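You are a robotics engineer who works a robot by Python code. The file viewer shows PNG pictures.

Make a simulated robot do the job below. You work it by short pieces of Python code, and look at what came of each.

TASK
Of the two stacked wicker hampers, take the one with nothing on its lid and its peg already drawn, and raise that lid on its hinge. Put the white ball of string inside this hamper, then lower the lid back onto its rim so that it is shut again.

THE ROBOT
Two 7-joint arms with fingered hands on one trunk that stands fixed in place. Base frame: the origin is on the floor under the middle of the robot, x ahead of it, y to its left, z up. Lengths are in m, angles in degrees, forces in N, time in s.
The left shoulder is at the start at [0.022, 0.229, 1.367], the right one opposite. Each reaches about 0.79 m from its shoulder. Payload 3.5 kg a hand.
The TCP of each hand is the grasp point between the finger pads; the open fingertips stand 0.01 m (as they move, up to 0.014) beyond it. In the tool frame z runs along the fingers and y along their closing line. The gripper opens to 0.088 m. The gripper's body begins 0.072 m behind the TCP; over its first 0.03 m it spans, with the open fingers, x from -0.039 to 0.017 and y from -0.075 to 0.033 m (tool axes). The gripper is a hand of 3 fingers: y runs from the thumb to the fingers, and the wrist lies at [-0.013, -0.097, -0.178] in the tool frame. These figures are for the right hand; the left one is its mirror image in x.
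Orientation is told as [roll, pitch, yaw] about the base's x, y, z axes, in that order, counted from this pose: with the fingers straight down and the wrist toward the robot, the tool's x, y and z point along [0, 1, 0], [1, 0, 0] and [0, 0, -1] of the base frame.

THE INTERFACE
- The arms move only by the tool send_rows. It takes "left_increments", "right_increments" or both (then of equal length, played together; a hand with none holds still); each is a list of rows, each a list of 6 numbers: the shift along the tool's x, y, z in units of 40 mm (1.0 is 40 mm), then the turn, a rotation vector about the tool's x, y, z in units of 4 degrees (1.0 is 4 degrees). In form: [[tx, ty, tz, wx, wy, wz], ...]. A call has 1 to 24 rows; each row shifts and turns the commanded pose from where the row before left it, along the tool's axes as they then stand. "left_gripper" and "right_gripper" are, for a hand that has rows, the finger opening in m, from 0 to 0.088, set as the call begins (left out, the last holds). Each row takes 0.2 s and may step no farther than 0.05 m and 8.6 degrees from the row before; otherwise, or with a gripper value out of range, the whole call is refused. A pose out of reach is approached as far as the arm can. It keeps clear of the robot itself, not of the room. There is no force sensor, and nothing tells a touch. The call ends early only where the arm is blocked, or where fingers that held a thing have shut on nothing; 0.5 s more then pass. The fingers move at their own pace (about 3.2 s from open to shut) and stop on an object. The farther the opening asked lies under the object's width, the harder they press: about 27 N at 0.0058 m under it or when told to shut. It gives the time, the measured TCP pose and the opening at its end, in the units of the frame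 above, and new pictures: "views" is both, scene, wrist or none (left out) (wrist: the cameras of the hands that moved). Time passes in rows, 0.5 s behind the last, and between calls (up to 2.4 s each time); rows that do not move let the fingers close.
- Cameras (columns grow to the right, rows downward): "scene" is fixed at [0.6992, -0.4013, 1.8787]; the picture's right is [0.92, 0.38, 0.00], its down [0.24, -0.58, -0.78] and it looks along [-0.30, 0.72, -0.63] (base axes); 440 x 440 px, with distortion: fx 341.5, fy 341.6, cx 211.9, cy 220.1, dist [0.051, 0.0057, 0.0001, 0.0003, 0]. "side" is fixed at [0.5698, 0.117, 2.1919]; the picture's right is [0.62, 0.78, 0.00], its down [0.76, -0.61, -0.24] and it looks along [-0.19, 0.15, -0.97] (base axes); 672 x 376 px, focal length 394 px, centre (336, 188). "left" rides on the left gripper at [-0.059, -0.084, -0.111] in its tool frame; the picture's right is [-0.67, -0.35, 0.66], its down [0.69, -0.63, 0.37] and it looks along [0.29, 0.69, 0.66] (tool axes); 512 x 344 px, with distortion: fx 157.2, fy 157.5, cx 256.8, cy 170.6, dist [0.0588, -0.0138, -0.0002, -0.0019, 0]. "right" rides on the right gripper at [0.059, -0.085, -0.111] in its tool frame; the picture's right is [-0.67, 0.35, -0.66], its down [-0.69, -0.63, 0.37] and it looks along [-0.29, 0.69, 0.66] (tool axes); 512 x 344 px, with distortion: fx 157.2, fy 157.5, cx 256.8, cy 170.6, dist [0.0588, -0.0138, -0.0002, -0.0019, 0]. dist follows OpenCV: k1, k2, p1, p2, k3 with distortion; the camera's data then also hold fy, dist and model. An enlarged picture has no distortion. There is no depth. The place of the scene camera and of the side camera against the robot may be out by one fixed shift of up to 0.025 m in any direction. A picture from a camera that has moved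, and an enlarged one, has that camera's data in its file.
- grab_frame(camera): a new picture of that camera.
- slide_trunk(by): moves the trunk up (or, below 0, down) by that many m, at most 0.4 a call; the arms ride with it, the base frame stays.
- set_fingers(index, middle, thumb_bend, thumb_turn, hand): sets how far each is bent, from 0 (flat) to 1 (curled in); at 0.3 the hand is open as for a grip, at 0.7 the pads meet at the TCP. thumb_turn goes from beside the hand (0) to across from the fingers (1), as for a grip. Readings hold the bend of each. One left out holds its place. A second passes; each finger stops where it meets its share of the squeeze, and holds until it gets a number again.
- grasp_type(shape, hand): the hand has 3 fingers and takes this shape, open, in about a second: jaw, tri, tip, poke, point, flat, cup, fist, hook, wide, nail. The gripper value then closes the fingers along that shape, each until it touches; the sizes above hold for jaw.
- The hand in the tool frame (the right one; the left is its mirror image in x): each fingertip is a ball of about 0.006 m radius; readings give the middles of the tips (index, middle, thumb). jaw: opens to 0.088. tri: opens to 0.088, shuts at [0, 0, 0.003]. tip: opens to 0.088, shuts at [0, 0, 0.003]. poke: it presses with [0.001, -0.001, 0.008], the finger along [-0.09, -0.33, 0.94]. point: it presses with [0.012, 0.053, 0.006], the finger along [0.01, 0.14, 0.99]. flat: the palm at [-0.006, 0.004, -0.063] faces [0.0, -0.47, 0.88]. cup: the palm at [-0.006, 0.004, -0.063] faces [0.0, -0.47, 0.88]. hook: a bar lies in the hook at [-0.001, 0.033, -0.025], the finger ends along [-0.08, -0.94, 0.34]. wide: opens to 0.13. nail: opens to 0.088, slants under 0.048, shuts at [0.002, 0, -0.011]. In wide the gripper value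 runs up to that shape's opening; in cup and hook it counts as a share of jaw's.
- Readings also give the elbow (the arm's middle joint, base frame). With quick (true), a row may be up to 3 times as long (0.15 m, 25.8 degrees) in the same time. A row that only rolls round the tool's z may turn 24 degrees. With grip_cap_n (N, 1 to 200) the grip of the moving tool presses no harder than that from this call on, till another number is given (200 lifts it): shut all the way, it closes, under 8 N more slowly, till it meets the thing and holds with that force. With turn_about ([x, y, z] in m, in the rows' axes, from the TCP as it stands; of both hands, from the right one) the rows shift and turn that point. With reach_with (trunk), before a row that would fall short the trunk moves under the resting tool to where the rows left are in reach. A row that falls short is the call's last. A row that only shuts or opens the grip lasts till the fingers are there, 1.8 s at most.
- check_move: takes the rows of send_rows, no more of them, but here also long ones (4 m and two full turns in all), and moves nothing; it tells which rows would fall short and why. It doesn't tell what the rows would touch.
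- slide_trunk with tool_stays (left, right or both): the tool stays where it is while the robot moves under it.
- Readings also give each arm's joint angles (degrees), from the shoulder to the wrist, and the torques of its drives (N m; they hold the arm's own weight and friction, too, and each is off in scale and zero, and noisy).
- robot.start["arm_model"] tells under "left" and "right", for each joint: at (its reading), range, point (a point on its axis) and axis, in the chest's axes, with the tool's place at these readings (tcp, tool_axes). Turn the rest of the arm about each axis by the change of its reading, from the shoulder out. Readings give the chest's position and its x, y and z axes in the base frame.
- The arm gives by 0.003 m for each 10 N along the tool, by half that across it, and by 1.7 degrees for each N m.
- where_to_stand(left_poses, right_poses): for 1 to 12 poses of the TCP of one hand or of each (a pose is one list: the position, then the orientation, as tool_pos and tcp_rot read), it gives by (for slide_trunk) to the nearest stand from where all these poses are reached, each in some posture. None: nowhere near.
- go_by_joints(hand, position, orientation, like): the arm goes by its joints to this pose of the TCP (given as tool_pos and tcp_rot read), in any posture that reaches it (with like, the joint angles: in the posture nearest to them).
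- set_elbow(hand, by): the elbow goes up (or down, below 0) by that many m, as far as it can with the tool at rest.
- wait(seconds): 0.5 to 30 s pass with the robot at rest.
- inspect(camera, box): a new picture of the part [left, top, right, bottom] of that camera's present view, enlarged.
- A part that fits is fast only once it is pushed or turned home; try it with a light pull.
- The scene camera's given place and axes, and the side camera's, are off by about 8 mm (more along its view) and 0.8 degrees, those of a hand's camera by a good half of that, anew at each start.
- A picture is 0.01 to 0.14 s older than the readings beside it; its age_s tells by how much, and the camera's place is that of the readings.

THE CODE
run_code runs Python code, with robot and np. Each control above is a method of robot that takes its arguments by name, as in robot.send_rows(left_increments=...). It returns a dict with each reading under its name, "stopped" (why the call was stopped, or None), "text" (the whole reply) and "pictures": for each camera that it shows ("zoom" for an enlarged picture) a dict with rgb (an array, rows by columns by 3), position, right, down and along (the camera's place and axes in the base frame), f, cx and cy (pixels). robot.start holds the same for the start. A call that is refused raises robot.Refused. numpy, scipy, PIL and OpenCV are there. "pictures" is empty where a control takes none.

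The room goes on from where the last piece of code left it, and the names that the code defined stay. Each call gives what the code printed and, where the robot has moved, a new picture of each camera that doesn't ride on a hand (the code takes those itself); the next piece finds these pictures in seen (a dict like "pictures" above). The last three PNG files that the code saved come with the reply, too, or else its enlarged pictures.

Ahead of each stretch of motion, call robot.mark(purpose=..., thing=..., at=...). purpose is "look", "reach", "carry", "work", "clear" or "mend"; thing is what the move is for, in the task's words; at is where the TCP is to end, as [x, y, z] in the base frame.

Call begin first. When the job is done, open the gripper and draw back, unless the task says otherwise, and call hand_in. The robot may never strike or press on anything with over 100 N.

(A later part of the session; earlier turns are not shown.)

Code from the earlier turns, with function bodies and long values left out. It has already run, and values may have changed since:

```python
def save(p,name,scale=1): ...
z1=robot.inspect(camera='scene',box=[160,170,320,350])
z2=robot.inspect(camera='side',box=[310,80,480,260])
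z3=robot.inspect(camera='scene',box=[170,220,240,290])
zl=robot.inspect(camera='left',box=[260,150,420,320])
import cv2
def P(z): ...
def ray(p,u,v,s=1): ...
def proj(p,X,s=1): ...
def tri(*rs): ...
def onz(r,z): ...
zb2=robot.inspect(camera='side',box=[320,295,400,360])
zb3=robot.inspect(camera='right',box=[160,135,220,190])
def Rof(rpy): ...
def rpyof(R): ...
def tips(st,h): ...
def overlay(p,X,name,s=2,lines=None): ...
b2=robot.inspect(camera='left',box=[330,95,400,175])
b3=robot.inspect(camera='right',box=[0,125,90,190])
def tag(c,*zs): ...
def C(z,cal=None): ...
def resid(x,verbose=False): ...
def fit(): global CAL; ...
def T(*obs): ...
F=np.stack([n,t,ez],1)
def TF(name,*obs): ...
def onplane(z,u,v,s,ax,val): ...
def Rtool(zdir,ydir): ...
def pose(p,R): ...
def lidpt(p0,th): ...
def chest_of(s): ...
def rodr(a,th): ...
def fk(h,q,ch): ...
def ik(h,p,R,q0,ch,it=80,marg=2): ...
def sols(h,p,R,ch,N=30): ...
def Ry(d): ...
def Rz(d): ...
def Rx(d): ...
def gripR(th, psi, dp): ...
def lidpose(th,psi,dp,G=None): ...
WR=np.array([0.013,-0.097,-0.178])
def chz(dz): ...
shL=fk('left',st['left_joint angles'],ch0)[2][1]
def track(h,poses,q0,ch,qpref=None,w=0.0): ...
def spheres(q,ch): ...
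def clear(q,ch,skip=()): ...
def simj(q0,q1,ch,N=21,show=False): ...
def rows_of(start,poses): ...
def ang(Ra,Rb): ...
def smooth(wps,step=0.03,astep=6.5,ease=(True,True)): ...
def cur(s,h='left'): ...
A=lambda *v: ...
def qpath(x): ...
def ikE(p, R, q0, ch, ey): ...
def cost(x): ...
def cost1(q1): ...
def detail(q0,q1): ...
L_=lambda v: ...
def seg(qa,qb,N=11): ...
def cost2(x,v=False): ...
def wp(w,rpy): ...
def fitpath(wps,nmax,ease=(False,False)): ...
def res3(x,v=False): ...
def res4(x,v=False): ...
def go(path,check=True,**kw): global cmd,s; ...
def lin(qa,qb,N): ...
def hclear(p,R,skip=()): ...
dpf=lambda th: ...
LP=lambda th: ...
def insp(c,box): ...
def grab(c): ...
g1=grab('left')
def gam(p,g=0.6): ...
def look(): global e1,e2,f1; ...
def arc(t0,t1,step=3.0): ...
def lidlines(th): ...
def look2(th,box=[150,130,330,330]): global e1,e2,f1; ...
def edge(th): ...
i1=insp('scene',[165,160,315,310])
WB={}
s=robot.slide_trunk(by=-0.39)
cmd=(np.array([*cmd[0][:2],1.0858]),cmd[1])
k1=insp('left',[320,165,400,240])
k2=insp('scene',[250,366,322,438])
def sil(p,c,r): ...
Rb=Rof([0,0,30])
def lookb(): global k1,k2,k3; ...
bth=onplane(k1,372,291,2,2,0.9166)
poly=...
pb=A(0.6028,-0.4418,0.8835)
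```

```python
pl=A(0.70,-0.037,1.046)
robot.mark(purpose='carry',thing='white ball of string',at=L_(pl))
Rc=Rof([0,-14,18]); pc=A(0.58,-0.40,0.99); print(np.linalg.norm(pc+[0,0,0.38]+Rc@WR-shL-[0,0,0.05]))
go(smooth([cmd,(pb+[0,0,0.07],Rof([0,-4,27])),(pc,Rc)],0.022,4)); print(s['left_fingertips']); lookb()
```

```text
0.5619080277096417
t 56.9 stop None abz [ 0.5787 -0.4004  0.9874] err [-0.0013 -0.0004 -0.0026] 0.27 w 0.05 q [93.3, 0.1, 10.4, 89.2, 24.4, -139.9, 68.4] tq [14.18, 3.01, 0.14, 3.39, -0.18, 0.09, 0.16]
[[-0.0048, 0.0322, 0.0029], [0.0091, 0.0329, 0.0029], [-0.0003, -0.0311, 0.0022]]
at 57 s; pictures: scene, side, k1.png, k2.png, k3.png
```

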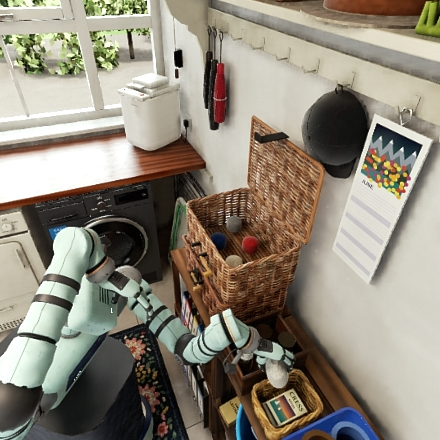

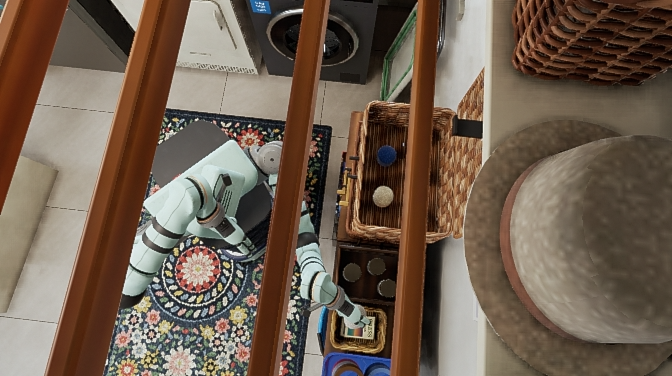

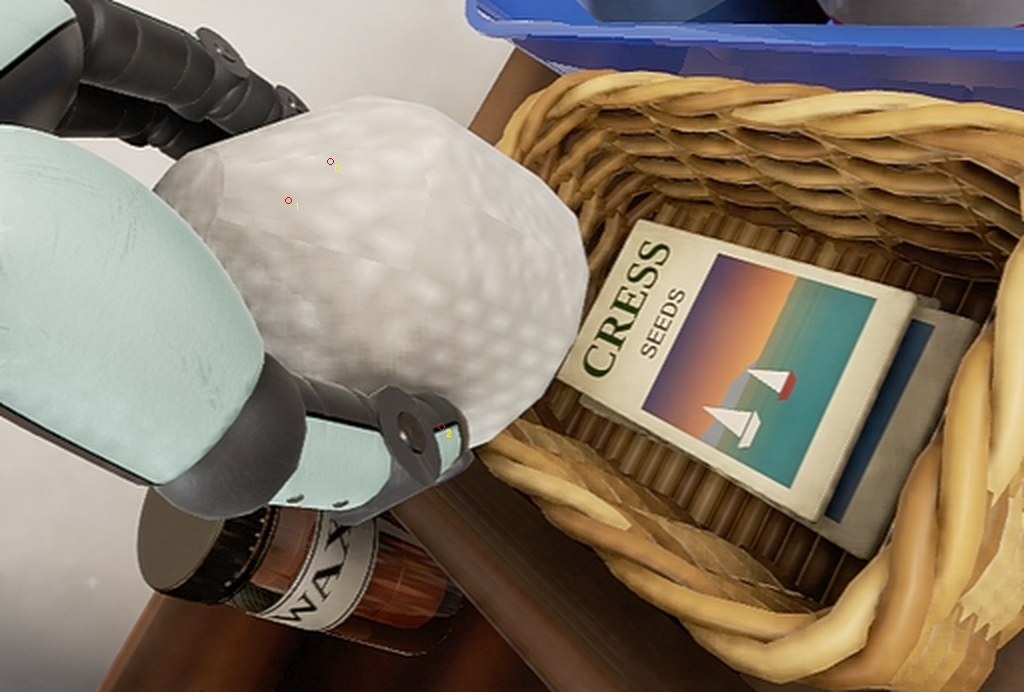

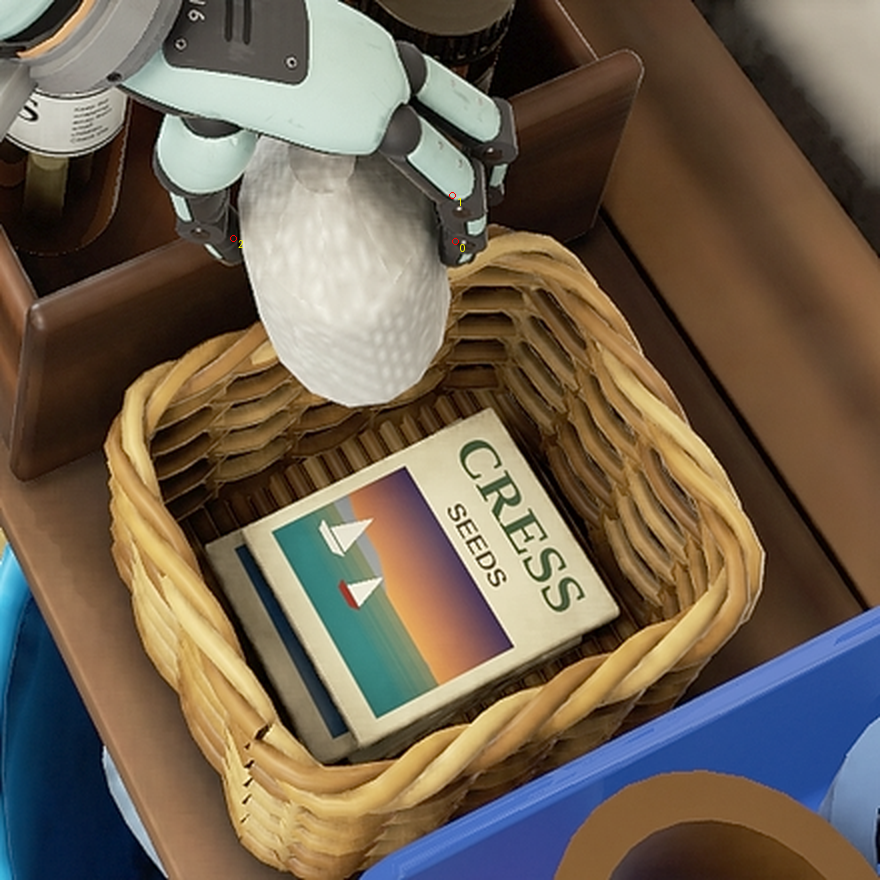

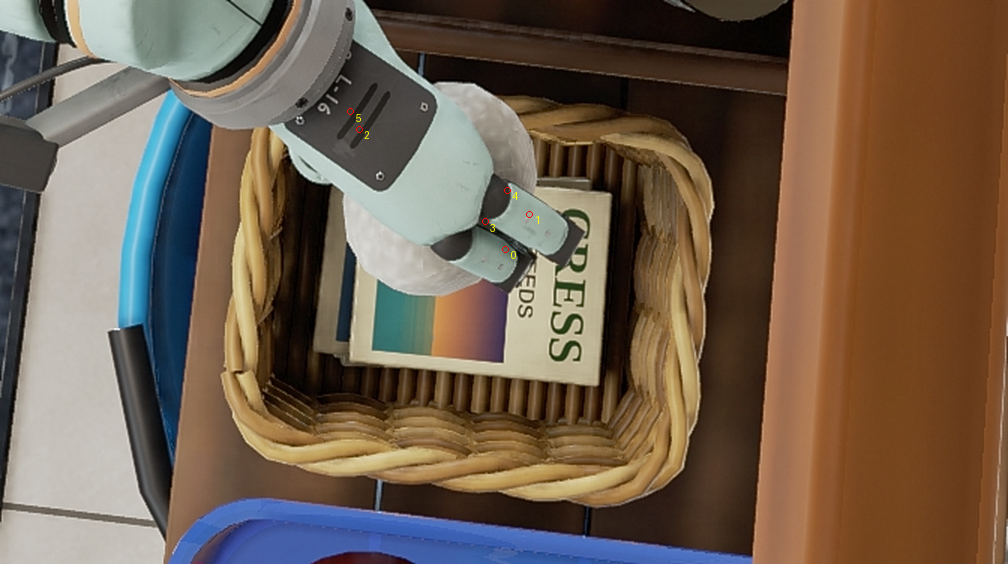

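```python
robot.mark(purpose='carry',thing='white ball of string',at=L_(pl))
s=robot.slide_trunk(by=0.375); print(s['text']); print(np.array(s['left_tool_pos'])@F,np.array(s['left_elbow'])@F)
m1=insp('right',[0,20,130,150]); m2=insp('scene',[200,205,275,280]); k1=insp('left',[230,140,360,290])
overlay(gam(C(m1),0.8),None,'m1.png',2,[sil(m1,F@WB[k],0.0315) for k in ('red','beige','green')]);overlay(gam(C(m2),0.8),None,'m2.png',2,[sil(m2,F@WB[k],0.0315) for k in WB]);save(P(k1),'k1.png',2)
```

```text
time: 62.0
left_tool_pos: [0.6921, 0.1259, 1.3606]
left_tcp_rot: [-0.1, -14.2, 18.0]
left_gripper_width: 0.05
left_shape: jaw
left_bend: [0.46, 0.46, 0.49, 1.0]
left_fingertips: [[-0.0044, 0.0319, 0.0042], [0.0095, 0.0328, 0.0032], [-0.0004, -0.03, 0.0019]]
left_joint angles: [82.6, -3.4, 20.8, 51.4, -1.3, -97.8, 52.6]
left_joint torques: [16.09, 5.25, -0.8, 5.08, -0.11, 0.19, 0.1]
left_elbow: [0.3161, 0.147, 1.353]
right_tool_pos: [0.3428, 0.0244, 1.5717]
right_tcp_rot: [-0.1, 0.1, -0.1]
right_gripper_width: 0.0878
right_shape: jaw
right_bend: [0.3, 0.3, 0.3, 0.97]
right_fingertips: [[0.0044, 0.0488, 0.0022], [-0.0087, 0.0507, 0.0033], [-0.0002, -0.0504, 0.0017]]
right_joint angles: [147.8, 42.3, -85.9, 85.5, -103.2, 111.5, -142.0]
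right_joint torques: [7.85, 4.02, 2.46, -3.35, -0.25, -0.11, 0.04]
right_elbow: [0.1721, -0.2528, 1.6697]
trunk travel left (down, up): [-0.448, 0.007]
chest position: [-0.0264, 0.0008, 1.3793]
chest axes: [[1.0, 0.0, -0.0029], [0.0, 1.0, 0.0], [0.0029, 0.0, 1.0]]
[ 0.5784 -0.4004  1.3606] [ 0.3275 -0.1196  1.353 ]
at 62 s; pictures: scene, side, m1.png, m2.png, k1.png
```

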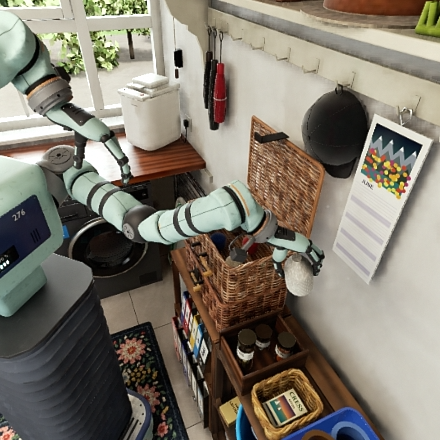

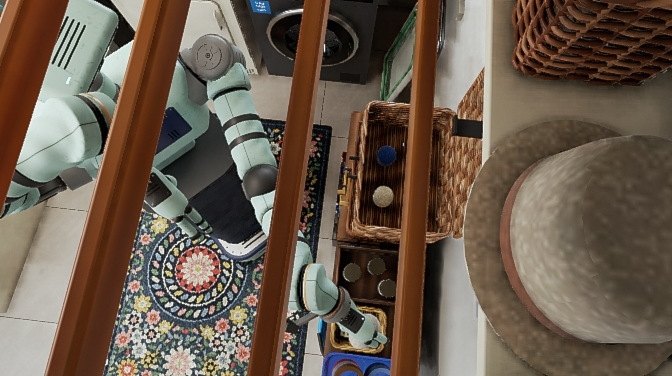

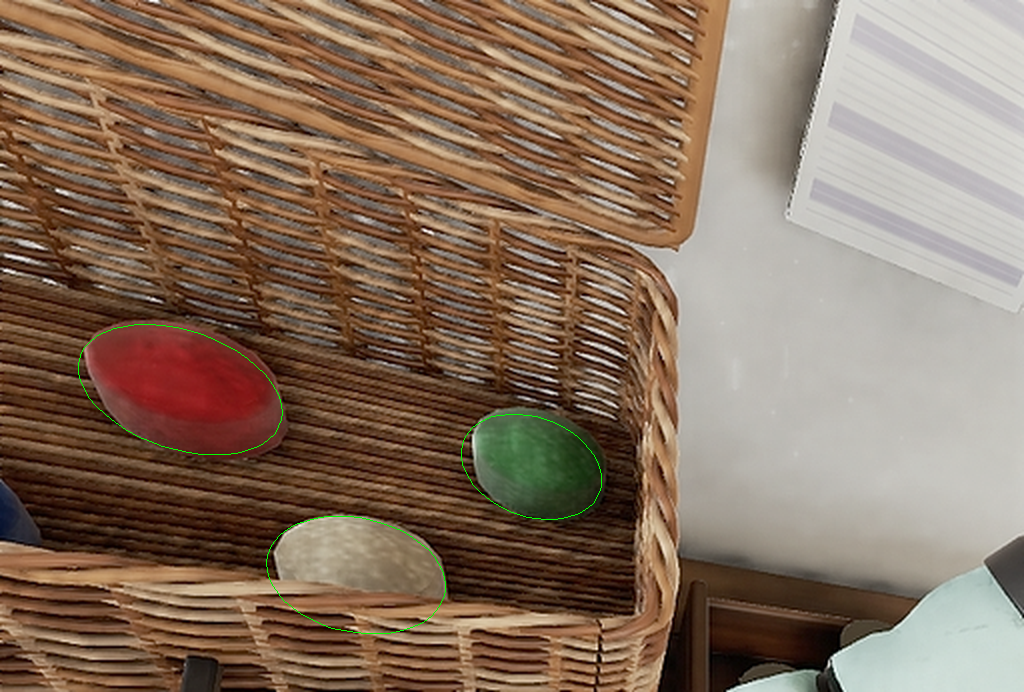

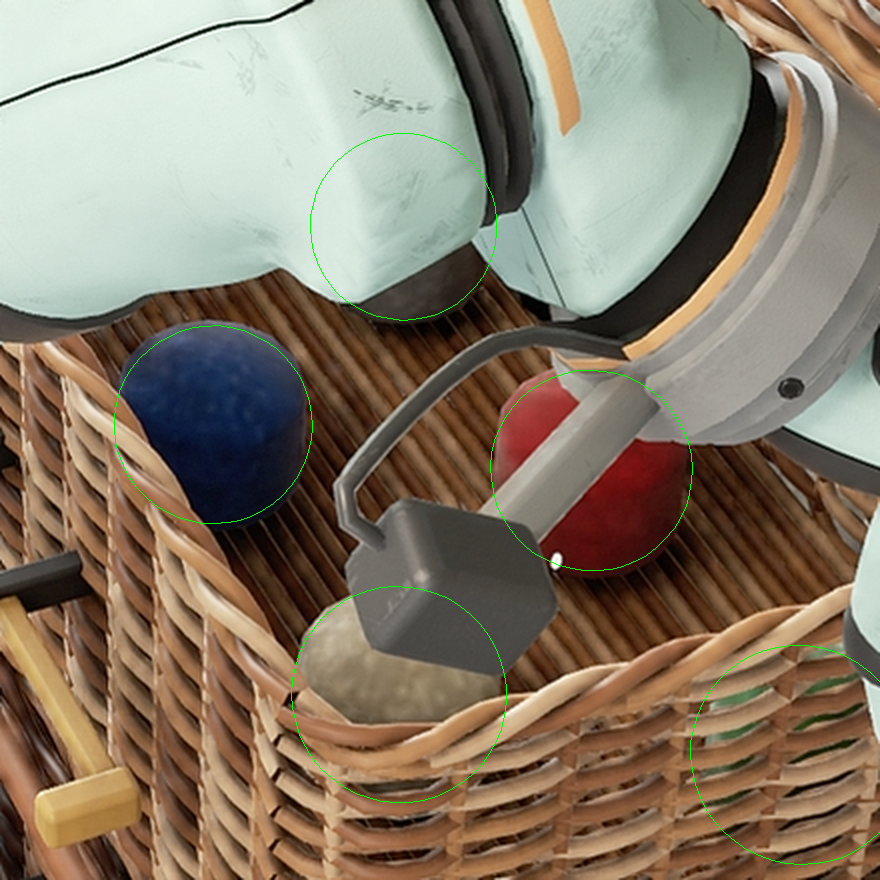

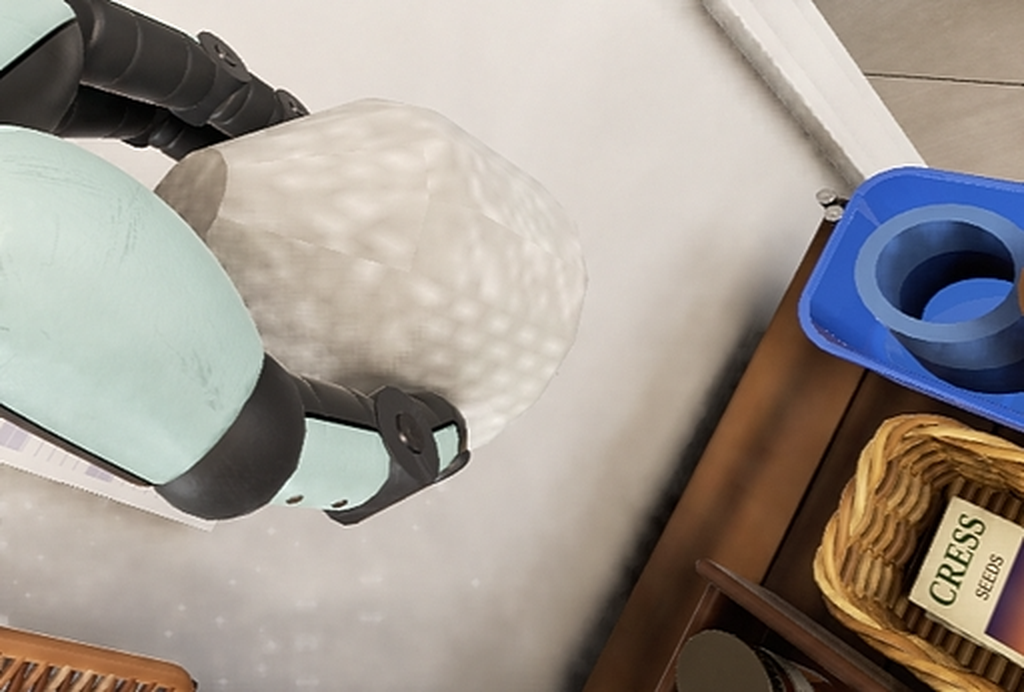

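```python
cmd=(np.array([*cmd[0][:2],1.3615]),cmd[1]); chh=chest_of(s)
Rp=Rof([0,0,20]); pl=A(0.7015,-0.0385,1.046)
path=smooth([cmd,(A(0.665,-0.15,1.28),Rof([0,-4,20])),(pl+[0,0,0.16],Rp),(pl+[0,0,0.10],Rp)],0.03,5)
qs,es=track('left',path+[(pl,Rp)],s['left_joint angles'],chh); print(qs[-1].round(0),fk('left',qs[-1],chh)[2][3]@F,fk('left',qs[-1],chh)[2][5]@F)
robot.mark(purpose='carry',thing='white ball of string',at=L_(pl))
go(path); print(np.array(s['left_elbow'])@F); chh=chest_of(s)
qs,es=track('left',smooth([cmd,(pl,Rp)]),s['left_joint angles'],chh); print(qs[-1].round(0),fk('left',qs[-1],chh)[2][3:6]@F)
g6=grab('left'); m2=insp('scene',[140,150,310,320]); m3=insp('side',[300,110,480,250])
overlay(gam(C(g6),0.8),None,'g6.png',2,[sil(g6,F@WB[k],0.0305) for k in ('red','beige','green')]);save(gam(m2,0.8),'m2.png',2);save(gam(m3,0.8),'m3.png',1.5)
```

```text
[ 33.   8.  44.  82.  23. -92.  10.] [0.3469 0.0563 1.1419] [0.619  0.014  1.2237]
t 66.9 stop None abz [ 0.7003 -0.0395  1.1463] err [-0.0012 -0.001   0.0003] 0.0 w 0.0525 q [40.6, 11.0, 43.2, 90.6, 29.8, -112.5, 20.0] tq [11.67, 6.4, -1.62, 5.02, 0.18, 0.26, 0.05]
[0.3715 0.0412 1.1712]
[ 31.  11.  39.  82.  26. -92.  15.] [[0.3511 0.0735 1.1385]
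 [0.4436 0.0498 1.1479]
 [0.619  0.014  1.2237]]
at 67 s; pictures: scene, side, g6.png, m2.png, m3.png
```

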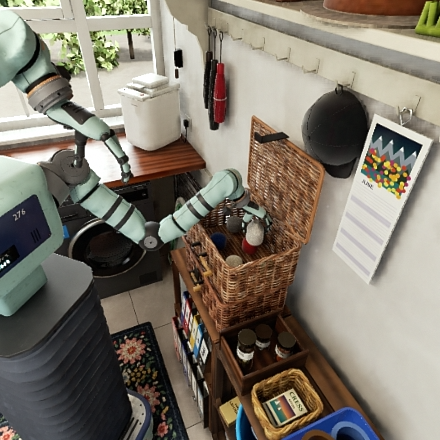

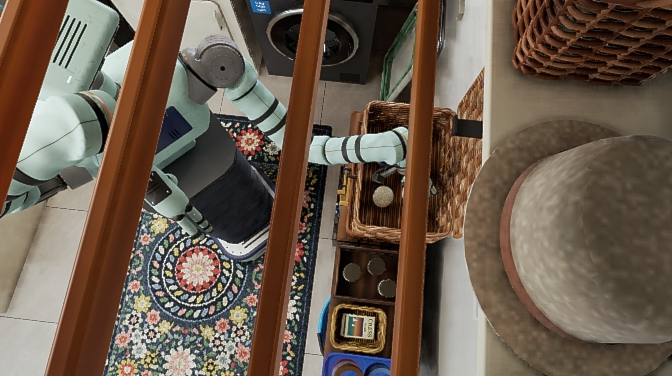

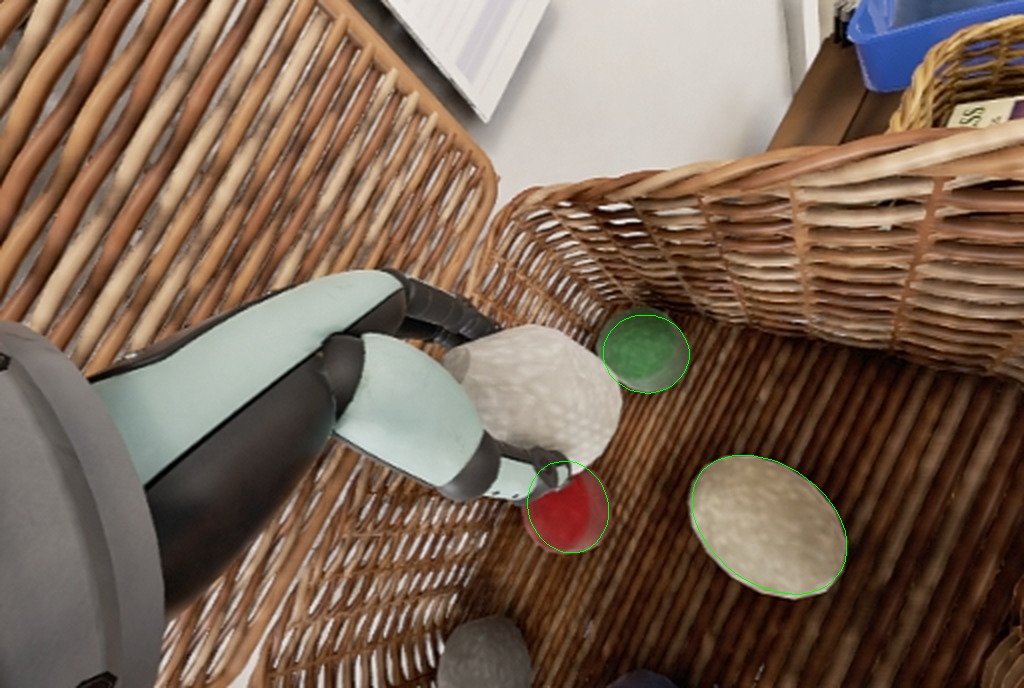

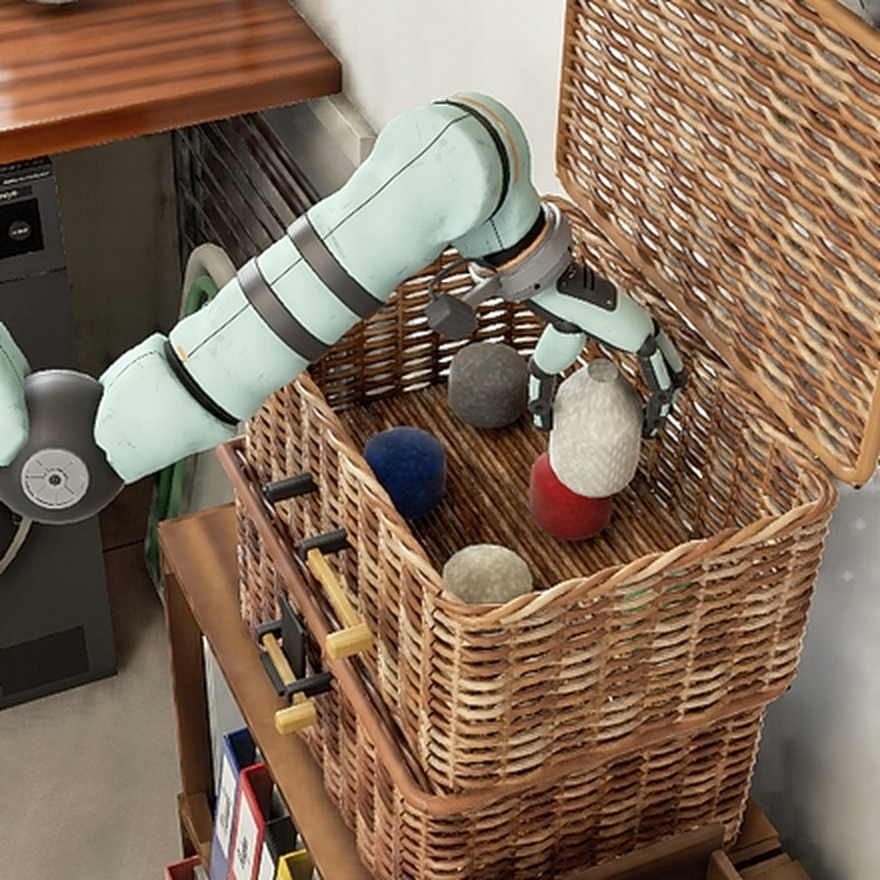

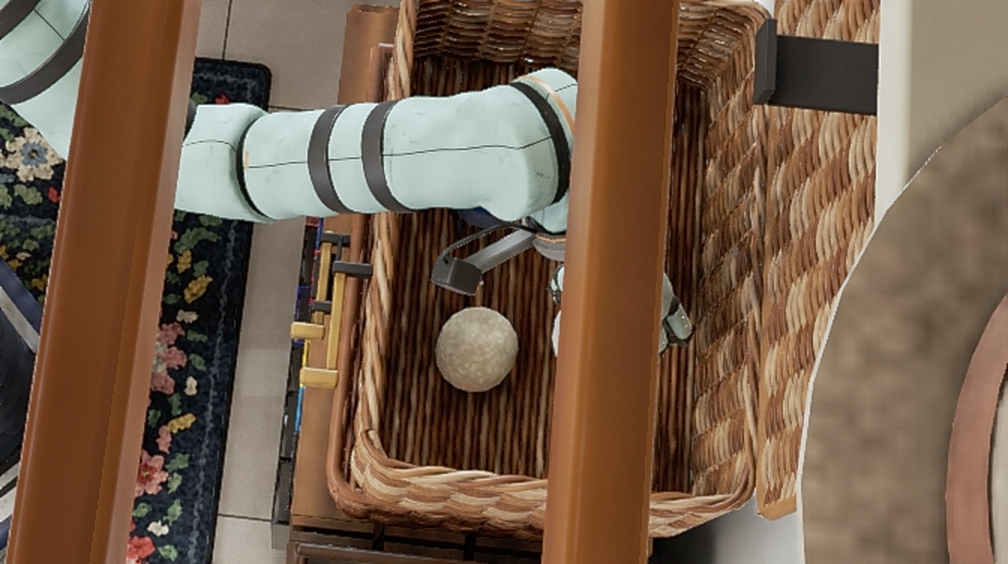

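```python
for z in (0.975,0.985,0.995):
    print(z,'right wall',onplane(g6,800,338,2,2,z),onplane(m1,637,520,2,2,z),'back',onplane(g6,470,585,2,2,z),onplane(m1,400,366,2,2,z),onplane(m3,697,300,1.5,2,z))
TF('lower hasp TL',(z3,307,566,2),(g1,695,645,2)); TF('lower hasp TR',(z3,356,648,2),(g1,762,598,2),(b3,263,403,2))
TF('beige',(g6,769,526,2),(m3,476,349,1.5)); TF('red',(g6,566,510,2),(i1,502,500,2),(m1,186,389,2)); TF('green',(g6,644,350,2),(m1,540,463,2))
bt=TF('ball top',(m2,603,371,2),(g6,457,366,2)); print(bt-cur(s)[0]@F)
print('forearm r',108/1.5/2/P(m3)['f']*((A(0.53,0.02,1.26)-C(m3)['position'])@C(m3)['along']))
def rimclear(q,ch):
    pts=fk('left',q,ch)[2]@F; a,b=pts[4][[0,2]],pts[5][[0,2]]; d=(b-a)/np.linalg.norm(b-a); w=np.array([0.538,1.144])-a; return -(d[0]*w[1]-d[1]*w[0])
for ey in (0.20,0.23,0.26,0.29,0.33,0.37,0.41):
    qa,e=ikE(*cmd,np.array(s['left_joint angles']),chh,ey); qs,es=track('left',smooth([cmd,(pl,Rp)]),qa,chh)
    print(ey,qa.round(0),(fk('left',qa,chh)[2][3]@F).round(3),qs[-1].round(0),round(rimclear(qs[-1],chh),3))
```

```text
0.975 right wall [ 0.6545 -0.156   0.975 ] [ 0.731 -0.154  0.975] back [0.8074 0.1727 0.975 ] [ 0.8135 -0.0383  0.975 ] [0.8058 0.0319 0.975 ]
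0.985 right wall [ 0.6526 -0.1524  0.985 ] [ 0.7241 -0.1536  0.985 ] back [0.8    0.1644 0.985 ] [ 0.8055 -0.0395  0.985 ] [0.8034 0.0291 0.985 ]
0.995 right wall [ 0.6508 -0.1488  0.995 ] [ 0.7172 -0.1531  0.995 ] back [0.7926 0.1561 0.995 ] [ 0.7974 -0.0407  0.995 ] [0.8009 0.0262 0.995 ]
lower hasp TL abz [0.5137 0.0496 0.9789] [0.0014 0.0014]
lower hasp TR abz [0.5157 0.0126 0.9802] [0.0002 0.001  0.0009]
beige abz [ 0.6273 -0.0372  1.0122] [0.0021 0.0021]
red abz [0.7293 0.0301 1.0158] [0.0029 0.0011 0.002 ]
green abz [ 0.7259 -0.1048  1.0228] [0.001 0.001]
ball top abz [ 0.6979 -0.0425  1.1885] [0.0009 0.0009]
[-0.0024 -0.003   0.0422]
forearm r 0.03397222564793656
0.2 [ 66.  -3.  81.  90.  -5. -97. -16.] [ 0.353 -0.07   1.255] [ 55.  -4.  81.  83.  -2. -83. -20.] 0.068
0.23 [  55.    1.   65.   90.    9. -105.   -2.] [ 0.358 -0.033  1.212] [ 44.  -0.  63.  82.  10. -88.  -6.] 0.054
0.26 [  47.    6.   54.   90.   20. -110.    9.] [0.366 0.002 1.188] [ 37.   5.  50.  82.  18. -91.   5.] 0.046
0.29 [  42.   11.   44.   90.   29. -112.   19.] [0.375 0.035 1.174] [ 32.  10.  40.  82.  26. -92.  14.] 0.042
0.33 [  36.   18.   34.   89.   39. -113.   29.] [0.388 0.079 1.166] [ 27.  18.  29.  82.  33. -91.  23.] 0.039
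0.37 [  32.   27.   24.   89.   48. -111.   38.] [0.402 0.121 1.169] [ 24.  25.  19.  81.  40. -89.  31.] 0.039
0.41 [  29.   36.   14.   89.   56. -107.   46.] [0.417 0.163 1.184] [ 22.  33.  10.  81.  46. -86.  38.] 0.042
at 67 s; pictures: none, as the robot has not moved
```

```python
pl=A(0.7028,-0.036,1.041)
robot.mark(purpose='carry',thing='white ball of string',at=L_(pl))
s=robot.set_elbow(hand='left',by=0.07); print(s['text']); chh=chest_of(s)
qs,es=track('left',smooth([cmd,(pl,Rp)]),s['left_joint angles'],chh); rc=rimclear(qs[-1],chh); print(rc,(cur(s)[0]-cmd[0])@F)
if rc>0.05:
    go(smooth([cmd,(pl+[0,0,0.03],Rp)],0.022,5)); print(np.array(s['left_elbow'])@F,rimclear(s['left_joint angles'],chh))
    qs,es=track('left',smooth([cmd,(pl,Rp)]),s['left_joint angles'],chh); print(rimclear(qs[-1],chh))
def lookh():
    global g6,m1,m2
    g6=grab('left'); m2=insp('scene',[160,180,310,320]); m1=insp('right',[0,20,130,150])
    overlay(gam(C(g6),0.8),None,'g6.png',2,[sil(g6,F@WB[k],0.0305) for k in ('red','beige','green')]);overlay(gam(C(m2),0.8),None,'m2.png',2,[sil(m2,F@WB[k],0.0305) for k in WB]);overlay(gam(C(m1),0.8),None,'m1.png',2,[sil(m1,F@WB[k],0.0305) for k in ('red','beige','green')])
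lookh()
```

```text
time: 68.1
left_tool_pos: [0.5231, 0.4671, 1.1465]
left_tcp_rot: [-0.1, -0.1, 20.0]
left_gripper_width: 0.0513
left_shape: jaw
left_bend: [0.46, 0.46, 0.48, 1.0]
left_fingertips: [[-0.0057, 0.0322, 0.0032], [0.0093, 0.0327, 0.0026], [-0.0006, -0.0309, 0.0033]]
left_joint angles: [60.9, -2.0, 74.0, 91.4, 1.4, -101.0, -10.3]
left_joint torques: [12.24, 5.28, -5.17, 3.56, 0.3, 0.39, 0.1]
left_elbow: [0.2882, 0.2096, 1.2332]
right_tool_pos: [0.3417, 0.026, 1.5726]
right_tcp_rot: [-0.2, 0.1, -0.1]
right_gripper_width: 0.0878
right_shape: jaw
right_bend: [0.3, 0.3, 0.3, 0.97]
right_fingertips: [[0.0044, 0.0488, 0.0022], [-0.0087, 0.0507, 0.0033], [-0.0002, -0.0504, 0.0017]]
right_joint angles: [147.9, 42.2, -86.0, 85.2, -103.2, 111.7, -142.3]
right_joint torques: [6.87, 4.79, 2.52, -3.24, -0.29, -0.19, 0.04]
right_elbow: [0.1728, -0.2555, 1.6736]
trunk travel left (down, up): [-0.448, 0.007]
chest position: [-0.027, 0.0016, 1.3795]
chest axes: [[1.0, 0.0, -0.0024], [0.0, 1.0, -0.0008], [0.0024, 0.0008, 1.0]]
0.05759219492806922 [-0.0013 -0.0011  0.0005]
t 69.8 stop None abz [ 0.7011 -0.0361  1.0723] err [-0.0017 -0.0001  0.0013] 0.0 w 0.0521 q [48.9, -1.6, 67.7, 85.8, 7.2, -91.5, -8.7] tq [11.97, 5.09, -3.61, 4.96, 0.35, 0.26, 0.08]
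[ 0.3397 -0.0212  1.1848] 0.07489149758372296
0.05335819827035952
at 70 s; pictures: scene, side, g6.png, m2.png, m1.png
```

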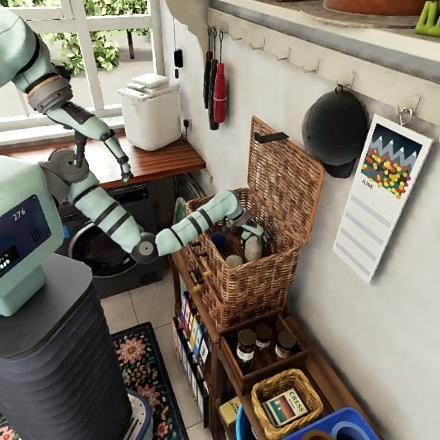

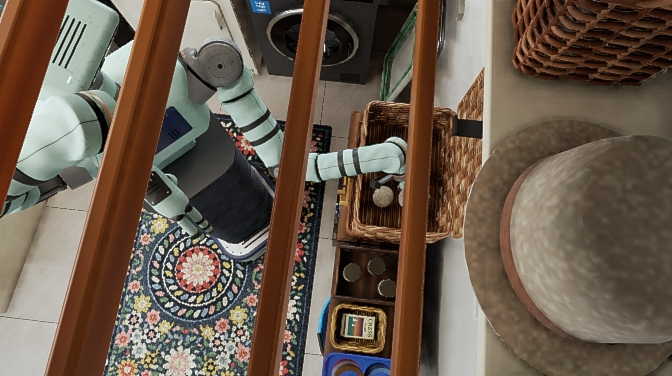

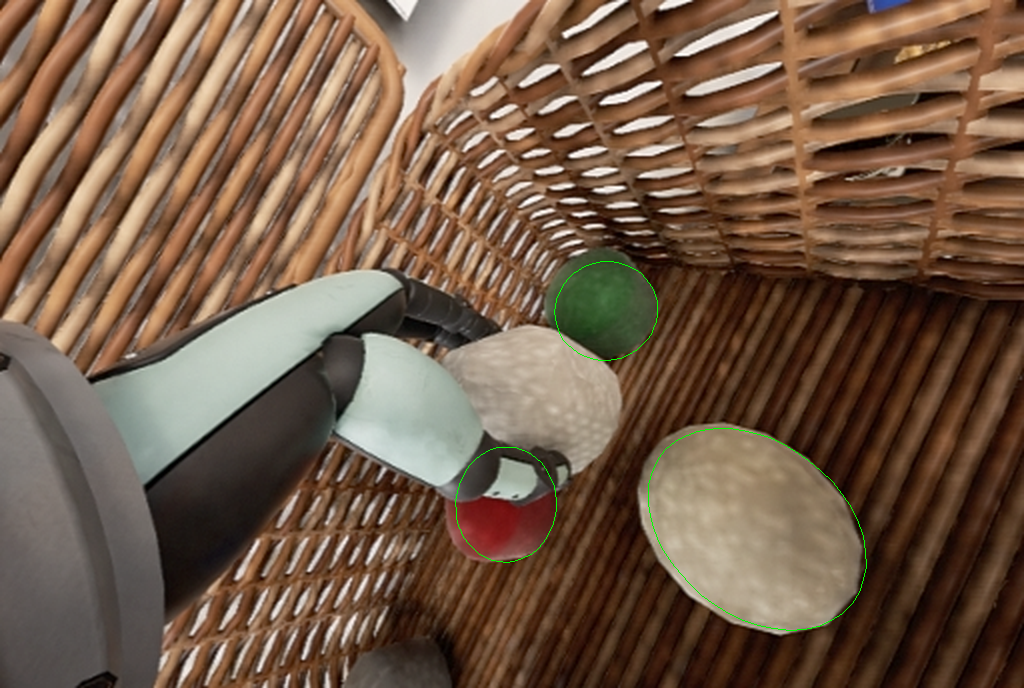

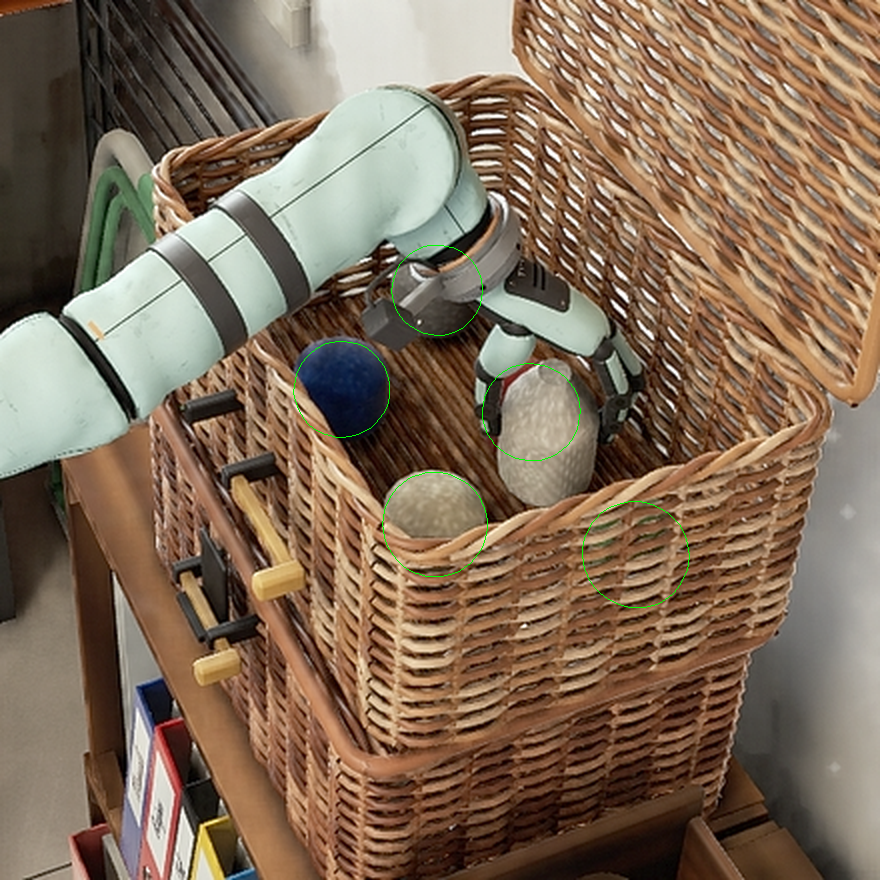

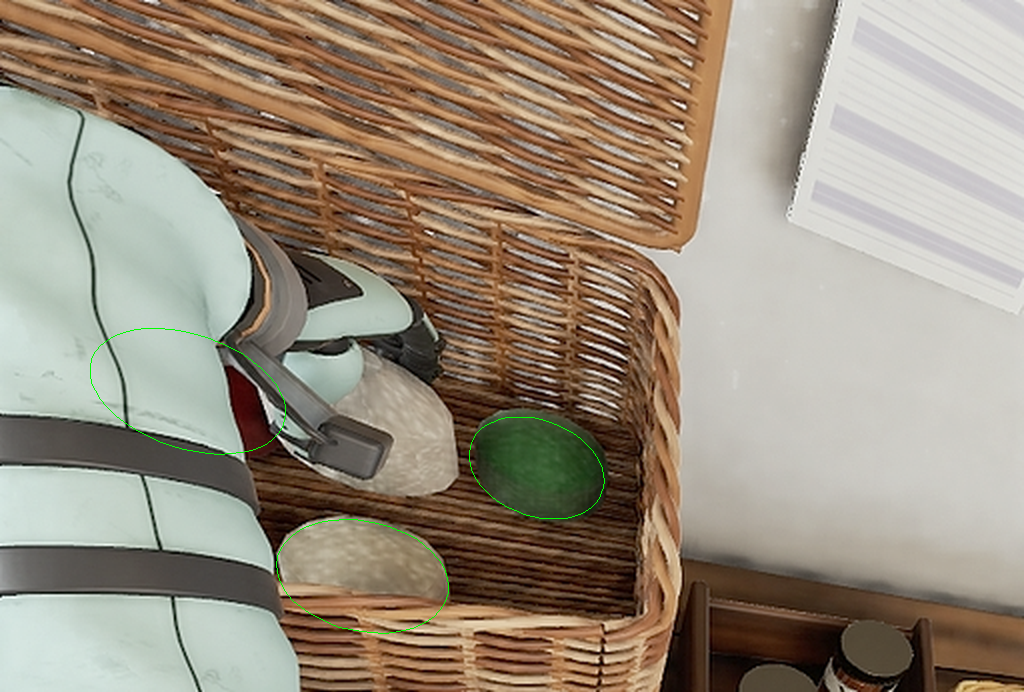

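```python
pl=A(0.7028,-0.0375,1.0395)
robot.mark(purpose='carry',thing='white ball of string',at=L_(pl))
go(smooth([cmd,(pl,Rp)],0.01,5)); print(np.array(s['left_elbow'])@F,rimclear(s['left_joint angles'],chh),s['left_fingertips']); lookh()
```

```text
t 71.3 stop None abz [ 0.7002 -0.0373  1.0414] err [-0.0026  0.0002  0.0019] 0.0 w 0.0492 q [45.9, -1.7, 66.8, 82.4, 7.2, -85.8, -9.7] tq [11.93, 5.24, -3.79, 5.04, 0.29, 0.26, 0.06]
[ 0.3306 -0.0107  1.1712] 0.051850009992920755 [[-0.0051, 0.0311, 0.0031], [0.0087, 0.0329, 0.0027], [0.0, -0.03, 0.002]]
at 71 s; pictures: scene, side, g6.png, m2.png, m1.png
```

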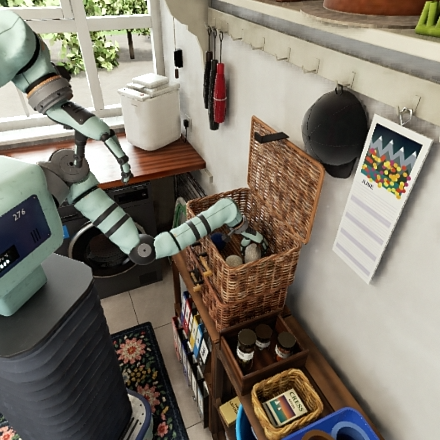

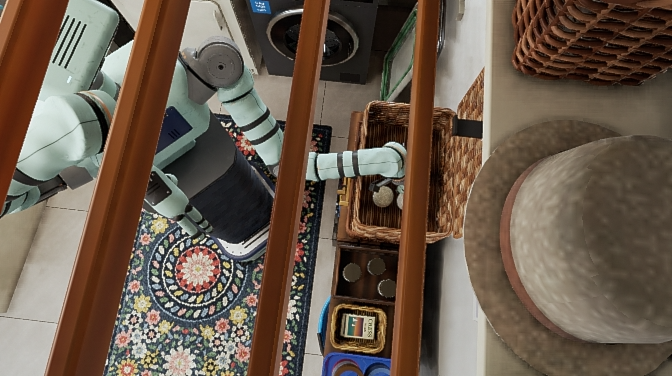

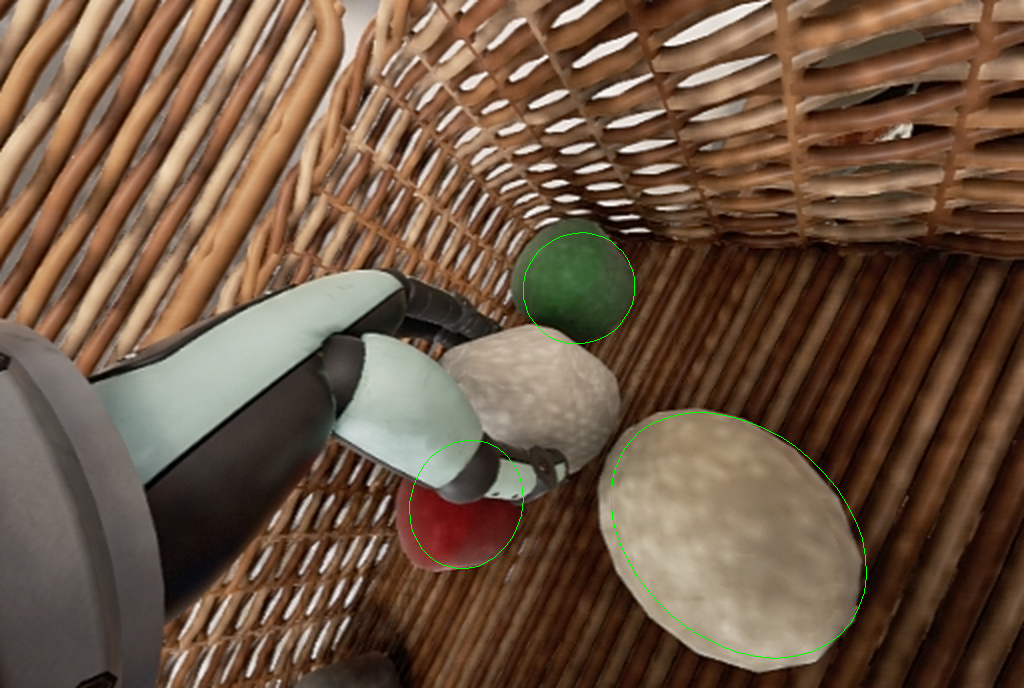

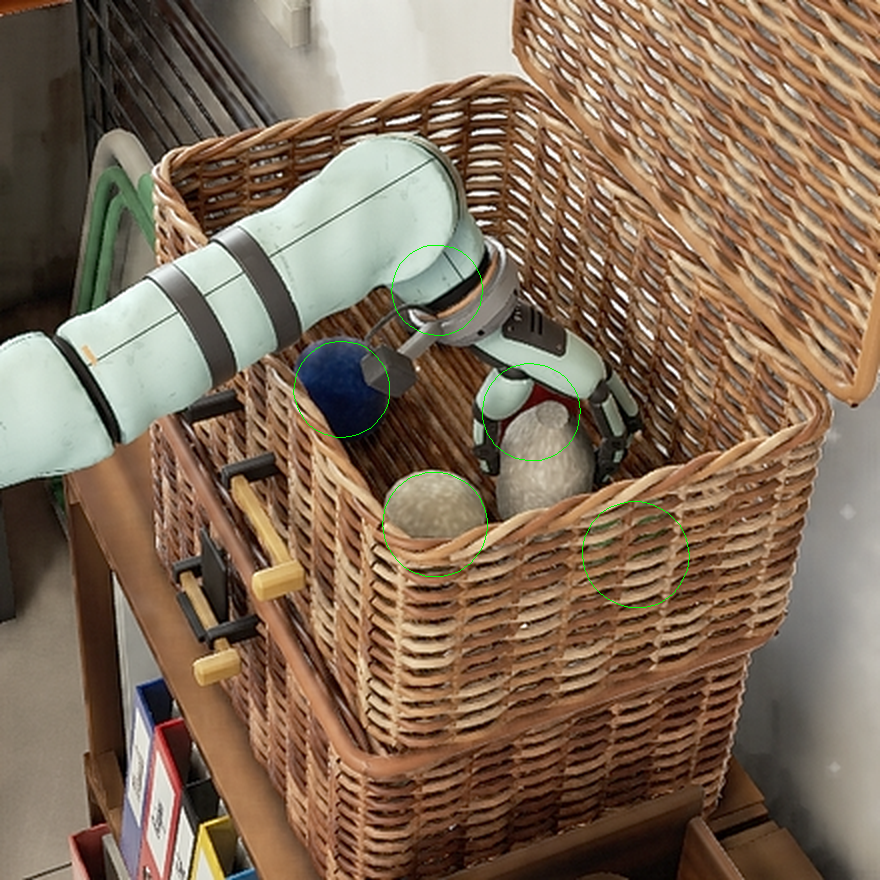

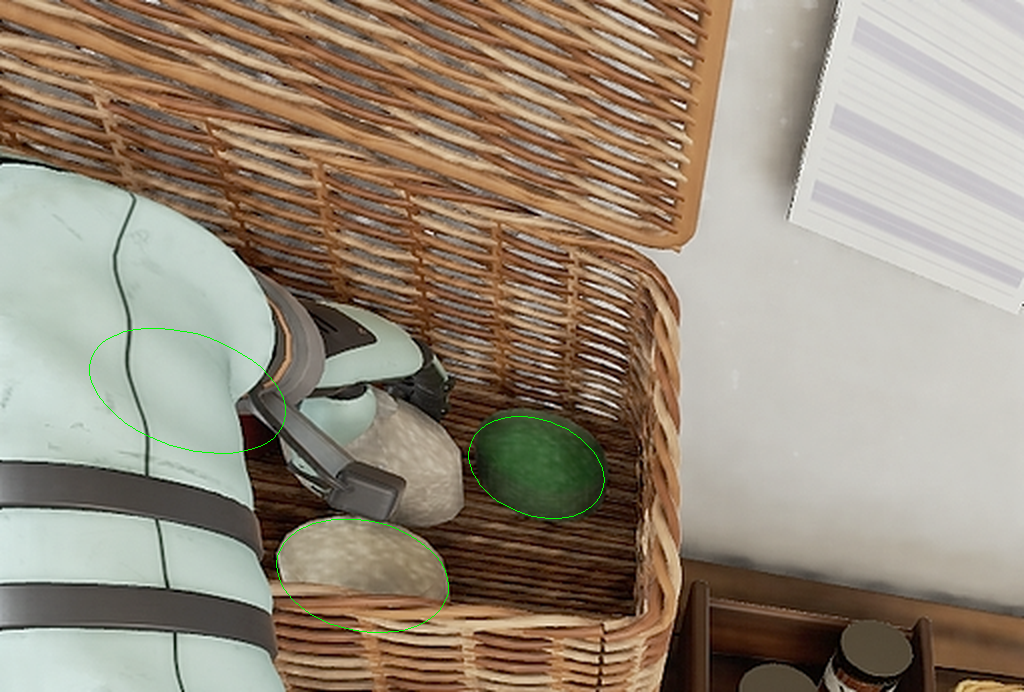

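```python
pl2=pl-[0,0,0.0025]
robot.mark(purpose='clear',thing='white ball of string',at=L_(pl2))
go([(pl2,Rp)]*5,left_gripper=0.079); print(s['left_fingertips']); lookh()
```

```text
t 72.5 stop None abz [ 0.7007 -0.0371  1.0393] err [-0.0021  0.0004  0.0023] 0.1 w 0.0792 q [45.7, -1.5, 66.8, 82.1, 7.3, -85.4, -9.9] tq [11.66, 5.79, -3.69, 4.47, 0.2, 0.26, 0.05]
[[-0.0047, 0.0462, 0.0026], [0.0101, 0.0445, 0.0033], [-0.0005, -0.0456, 0.0032]]
at 73 s; pictures: scene, side, g6.png, m2.png, m1.png
```

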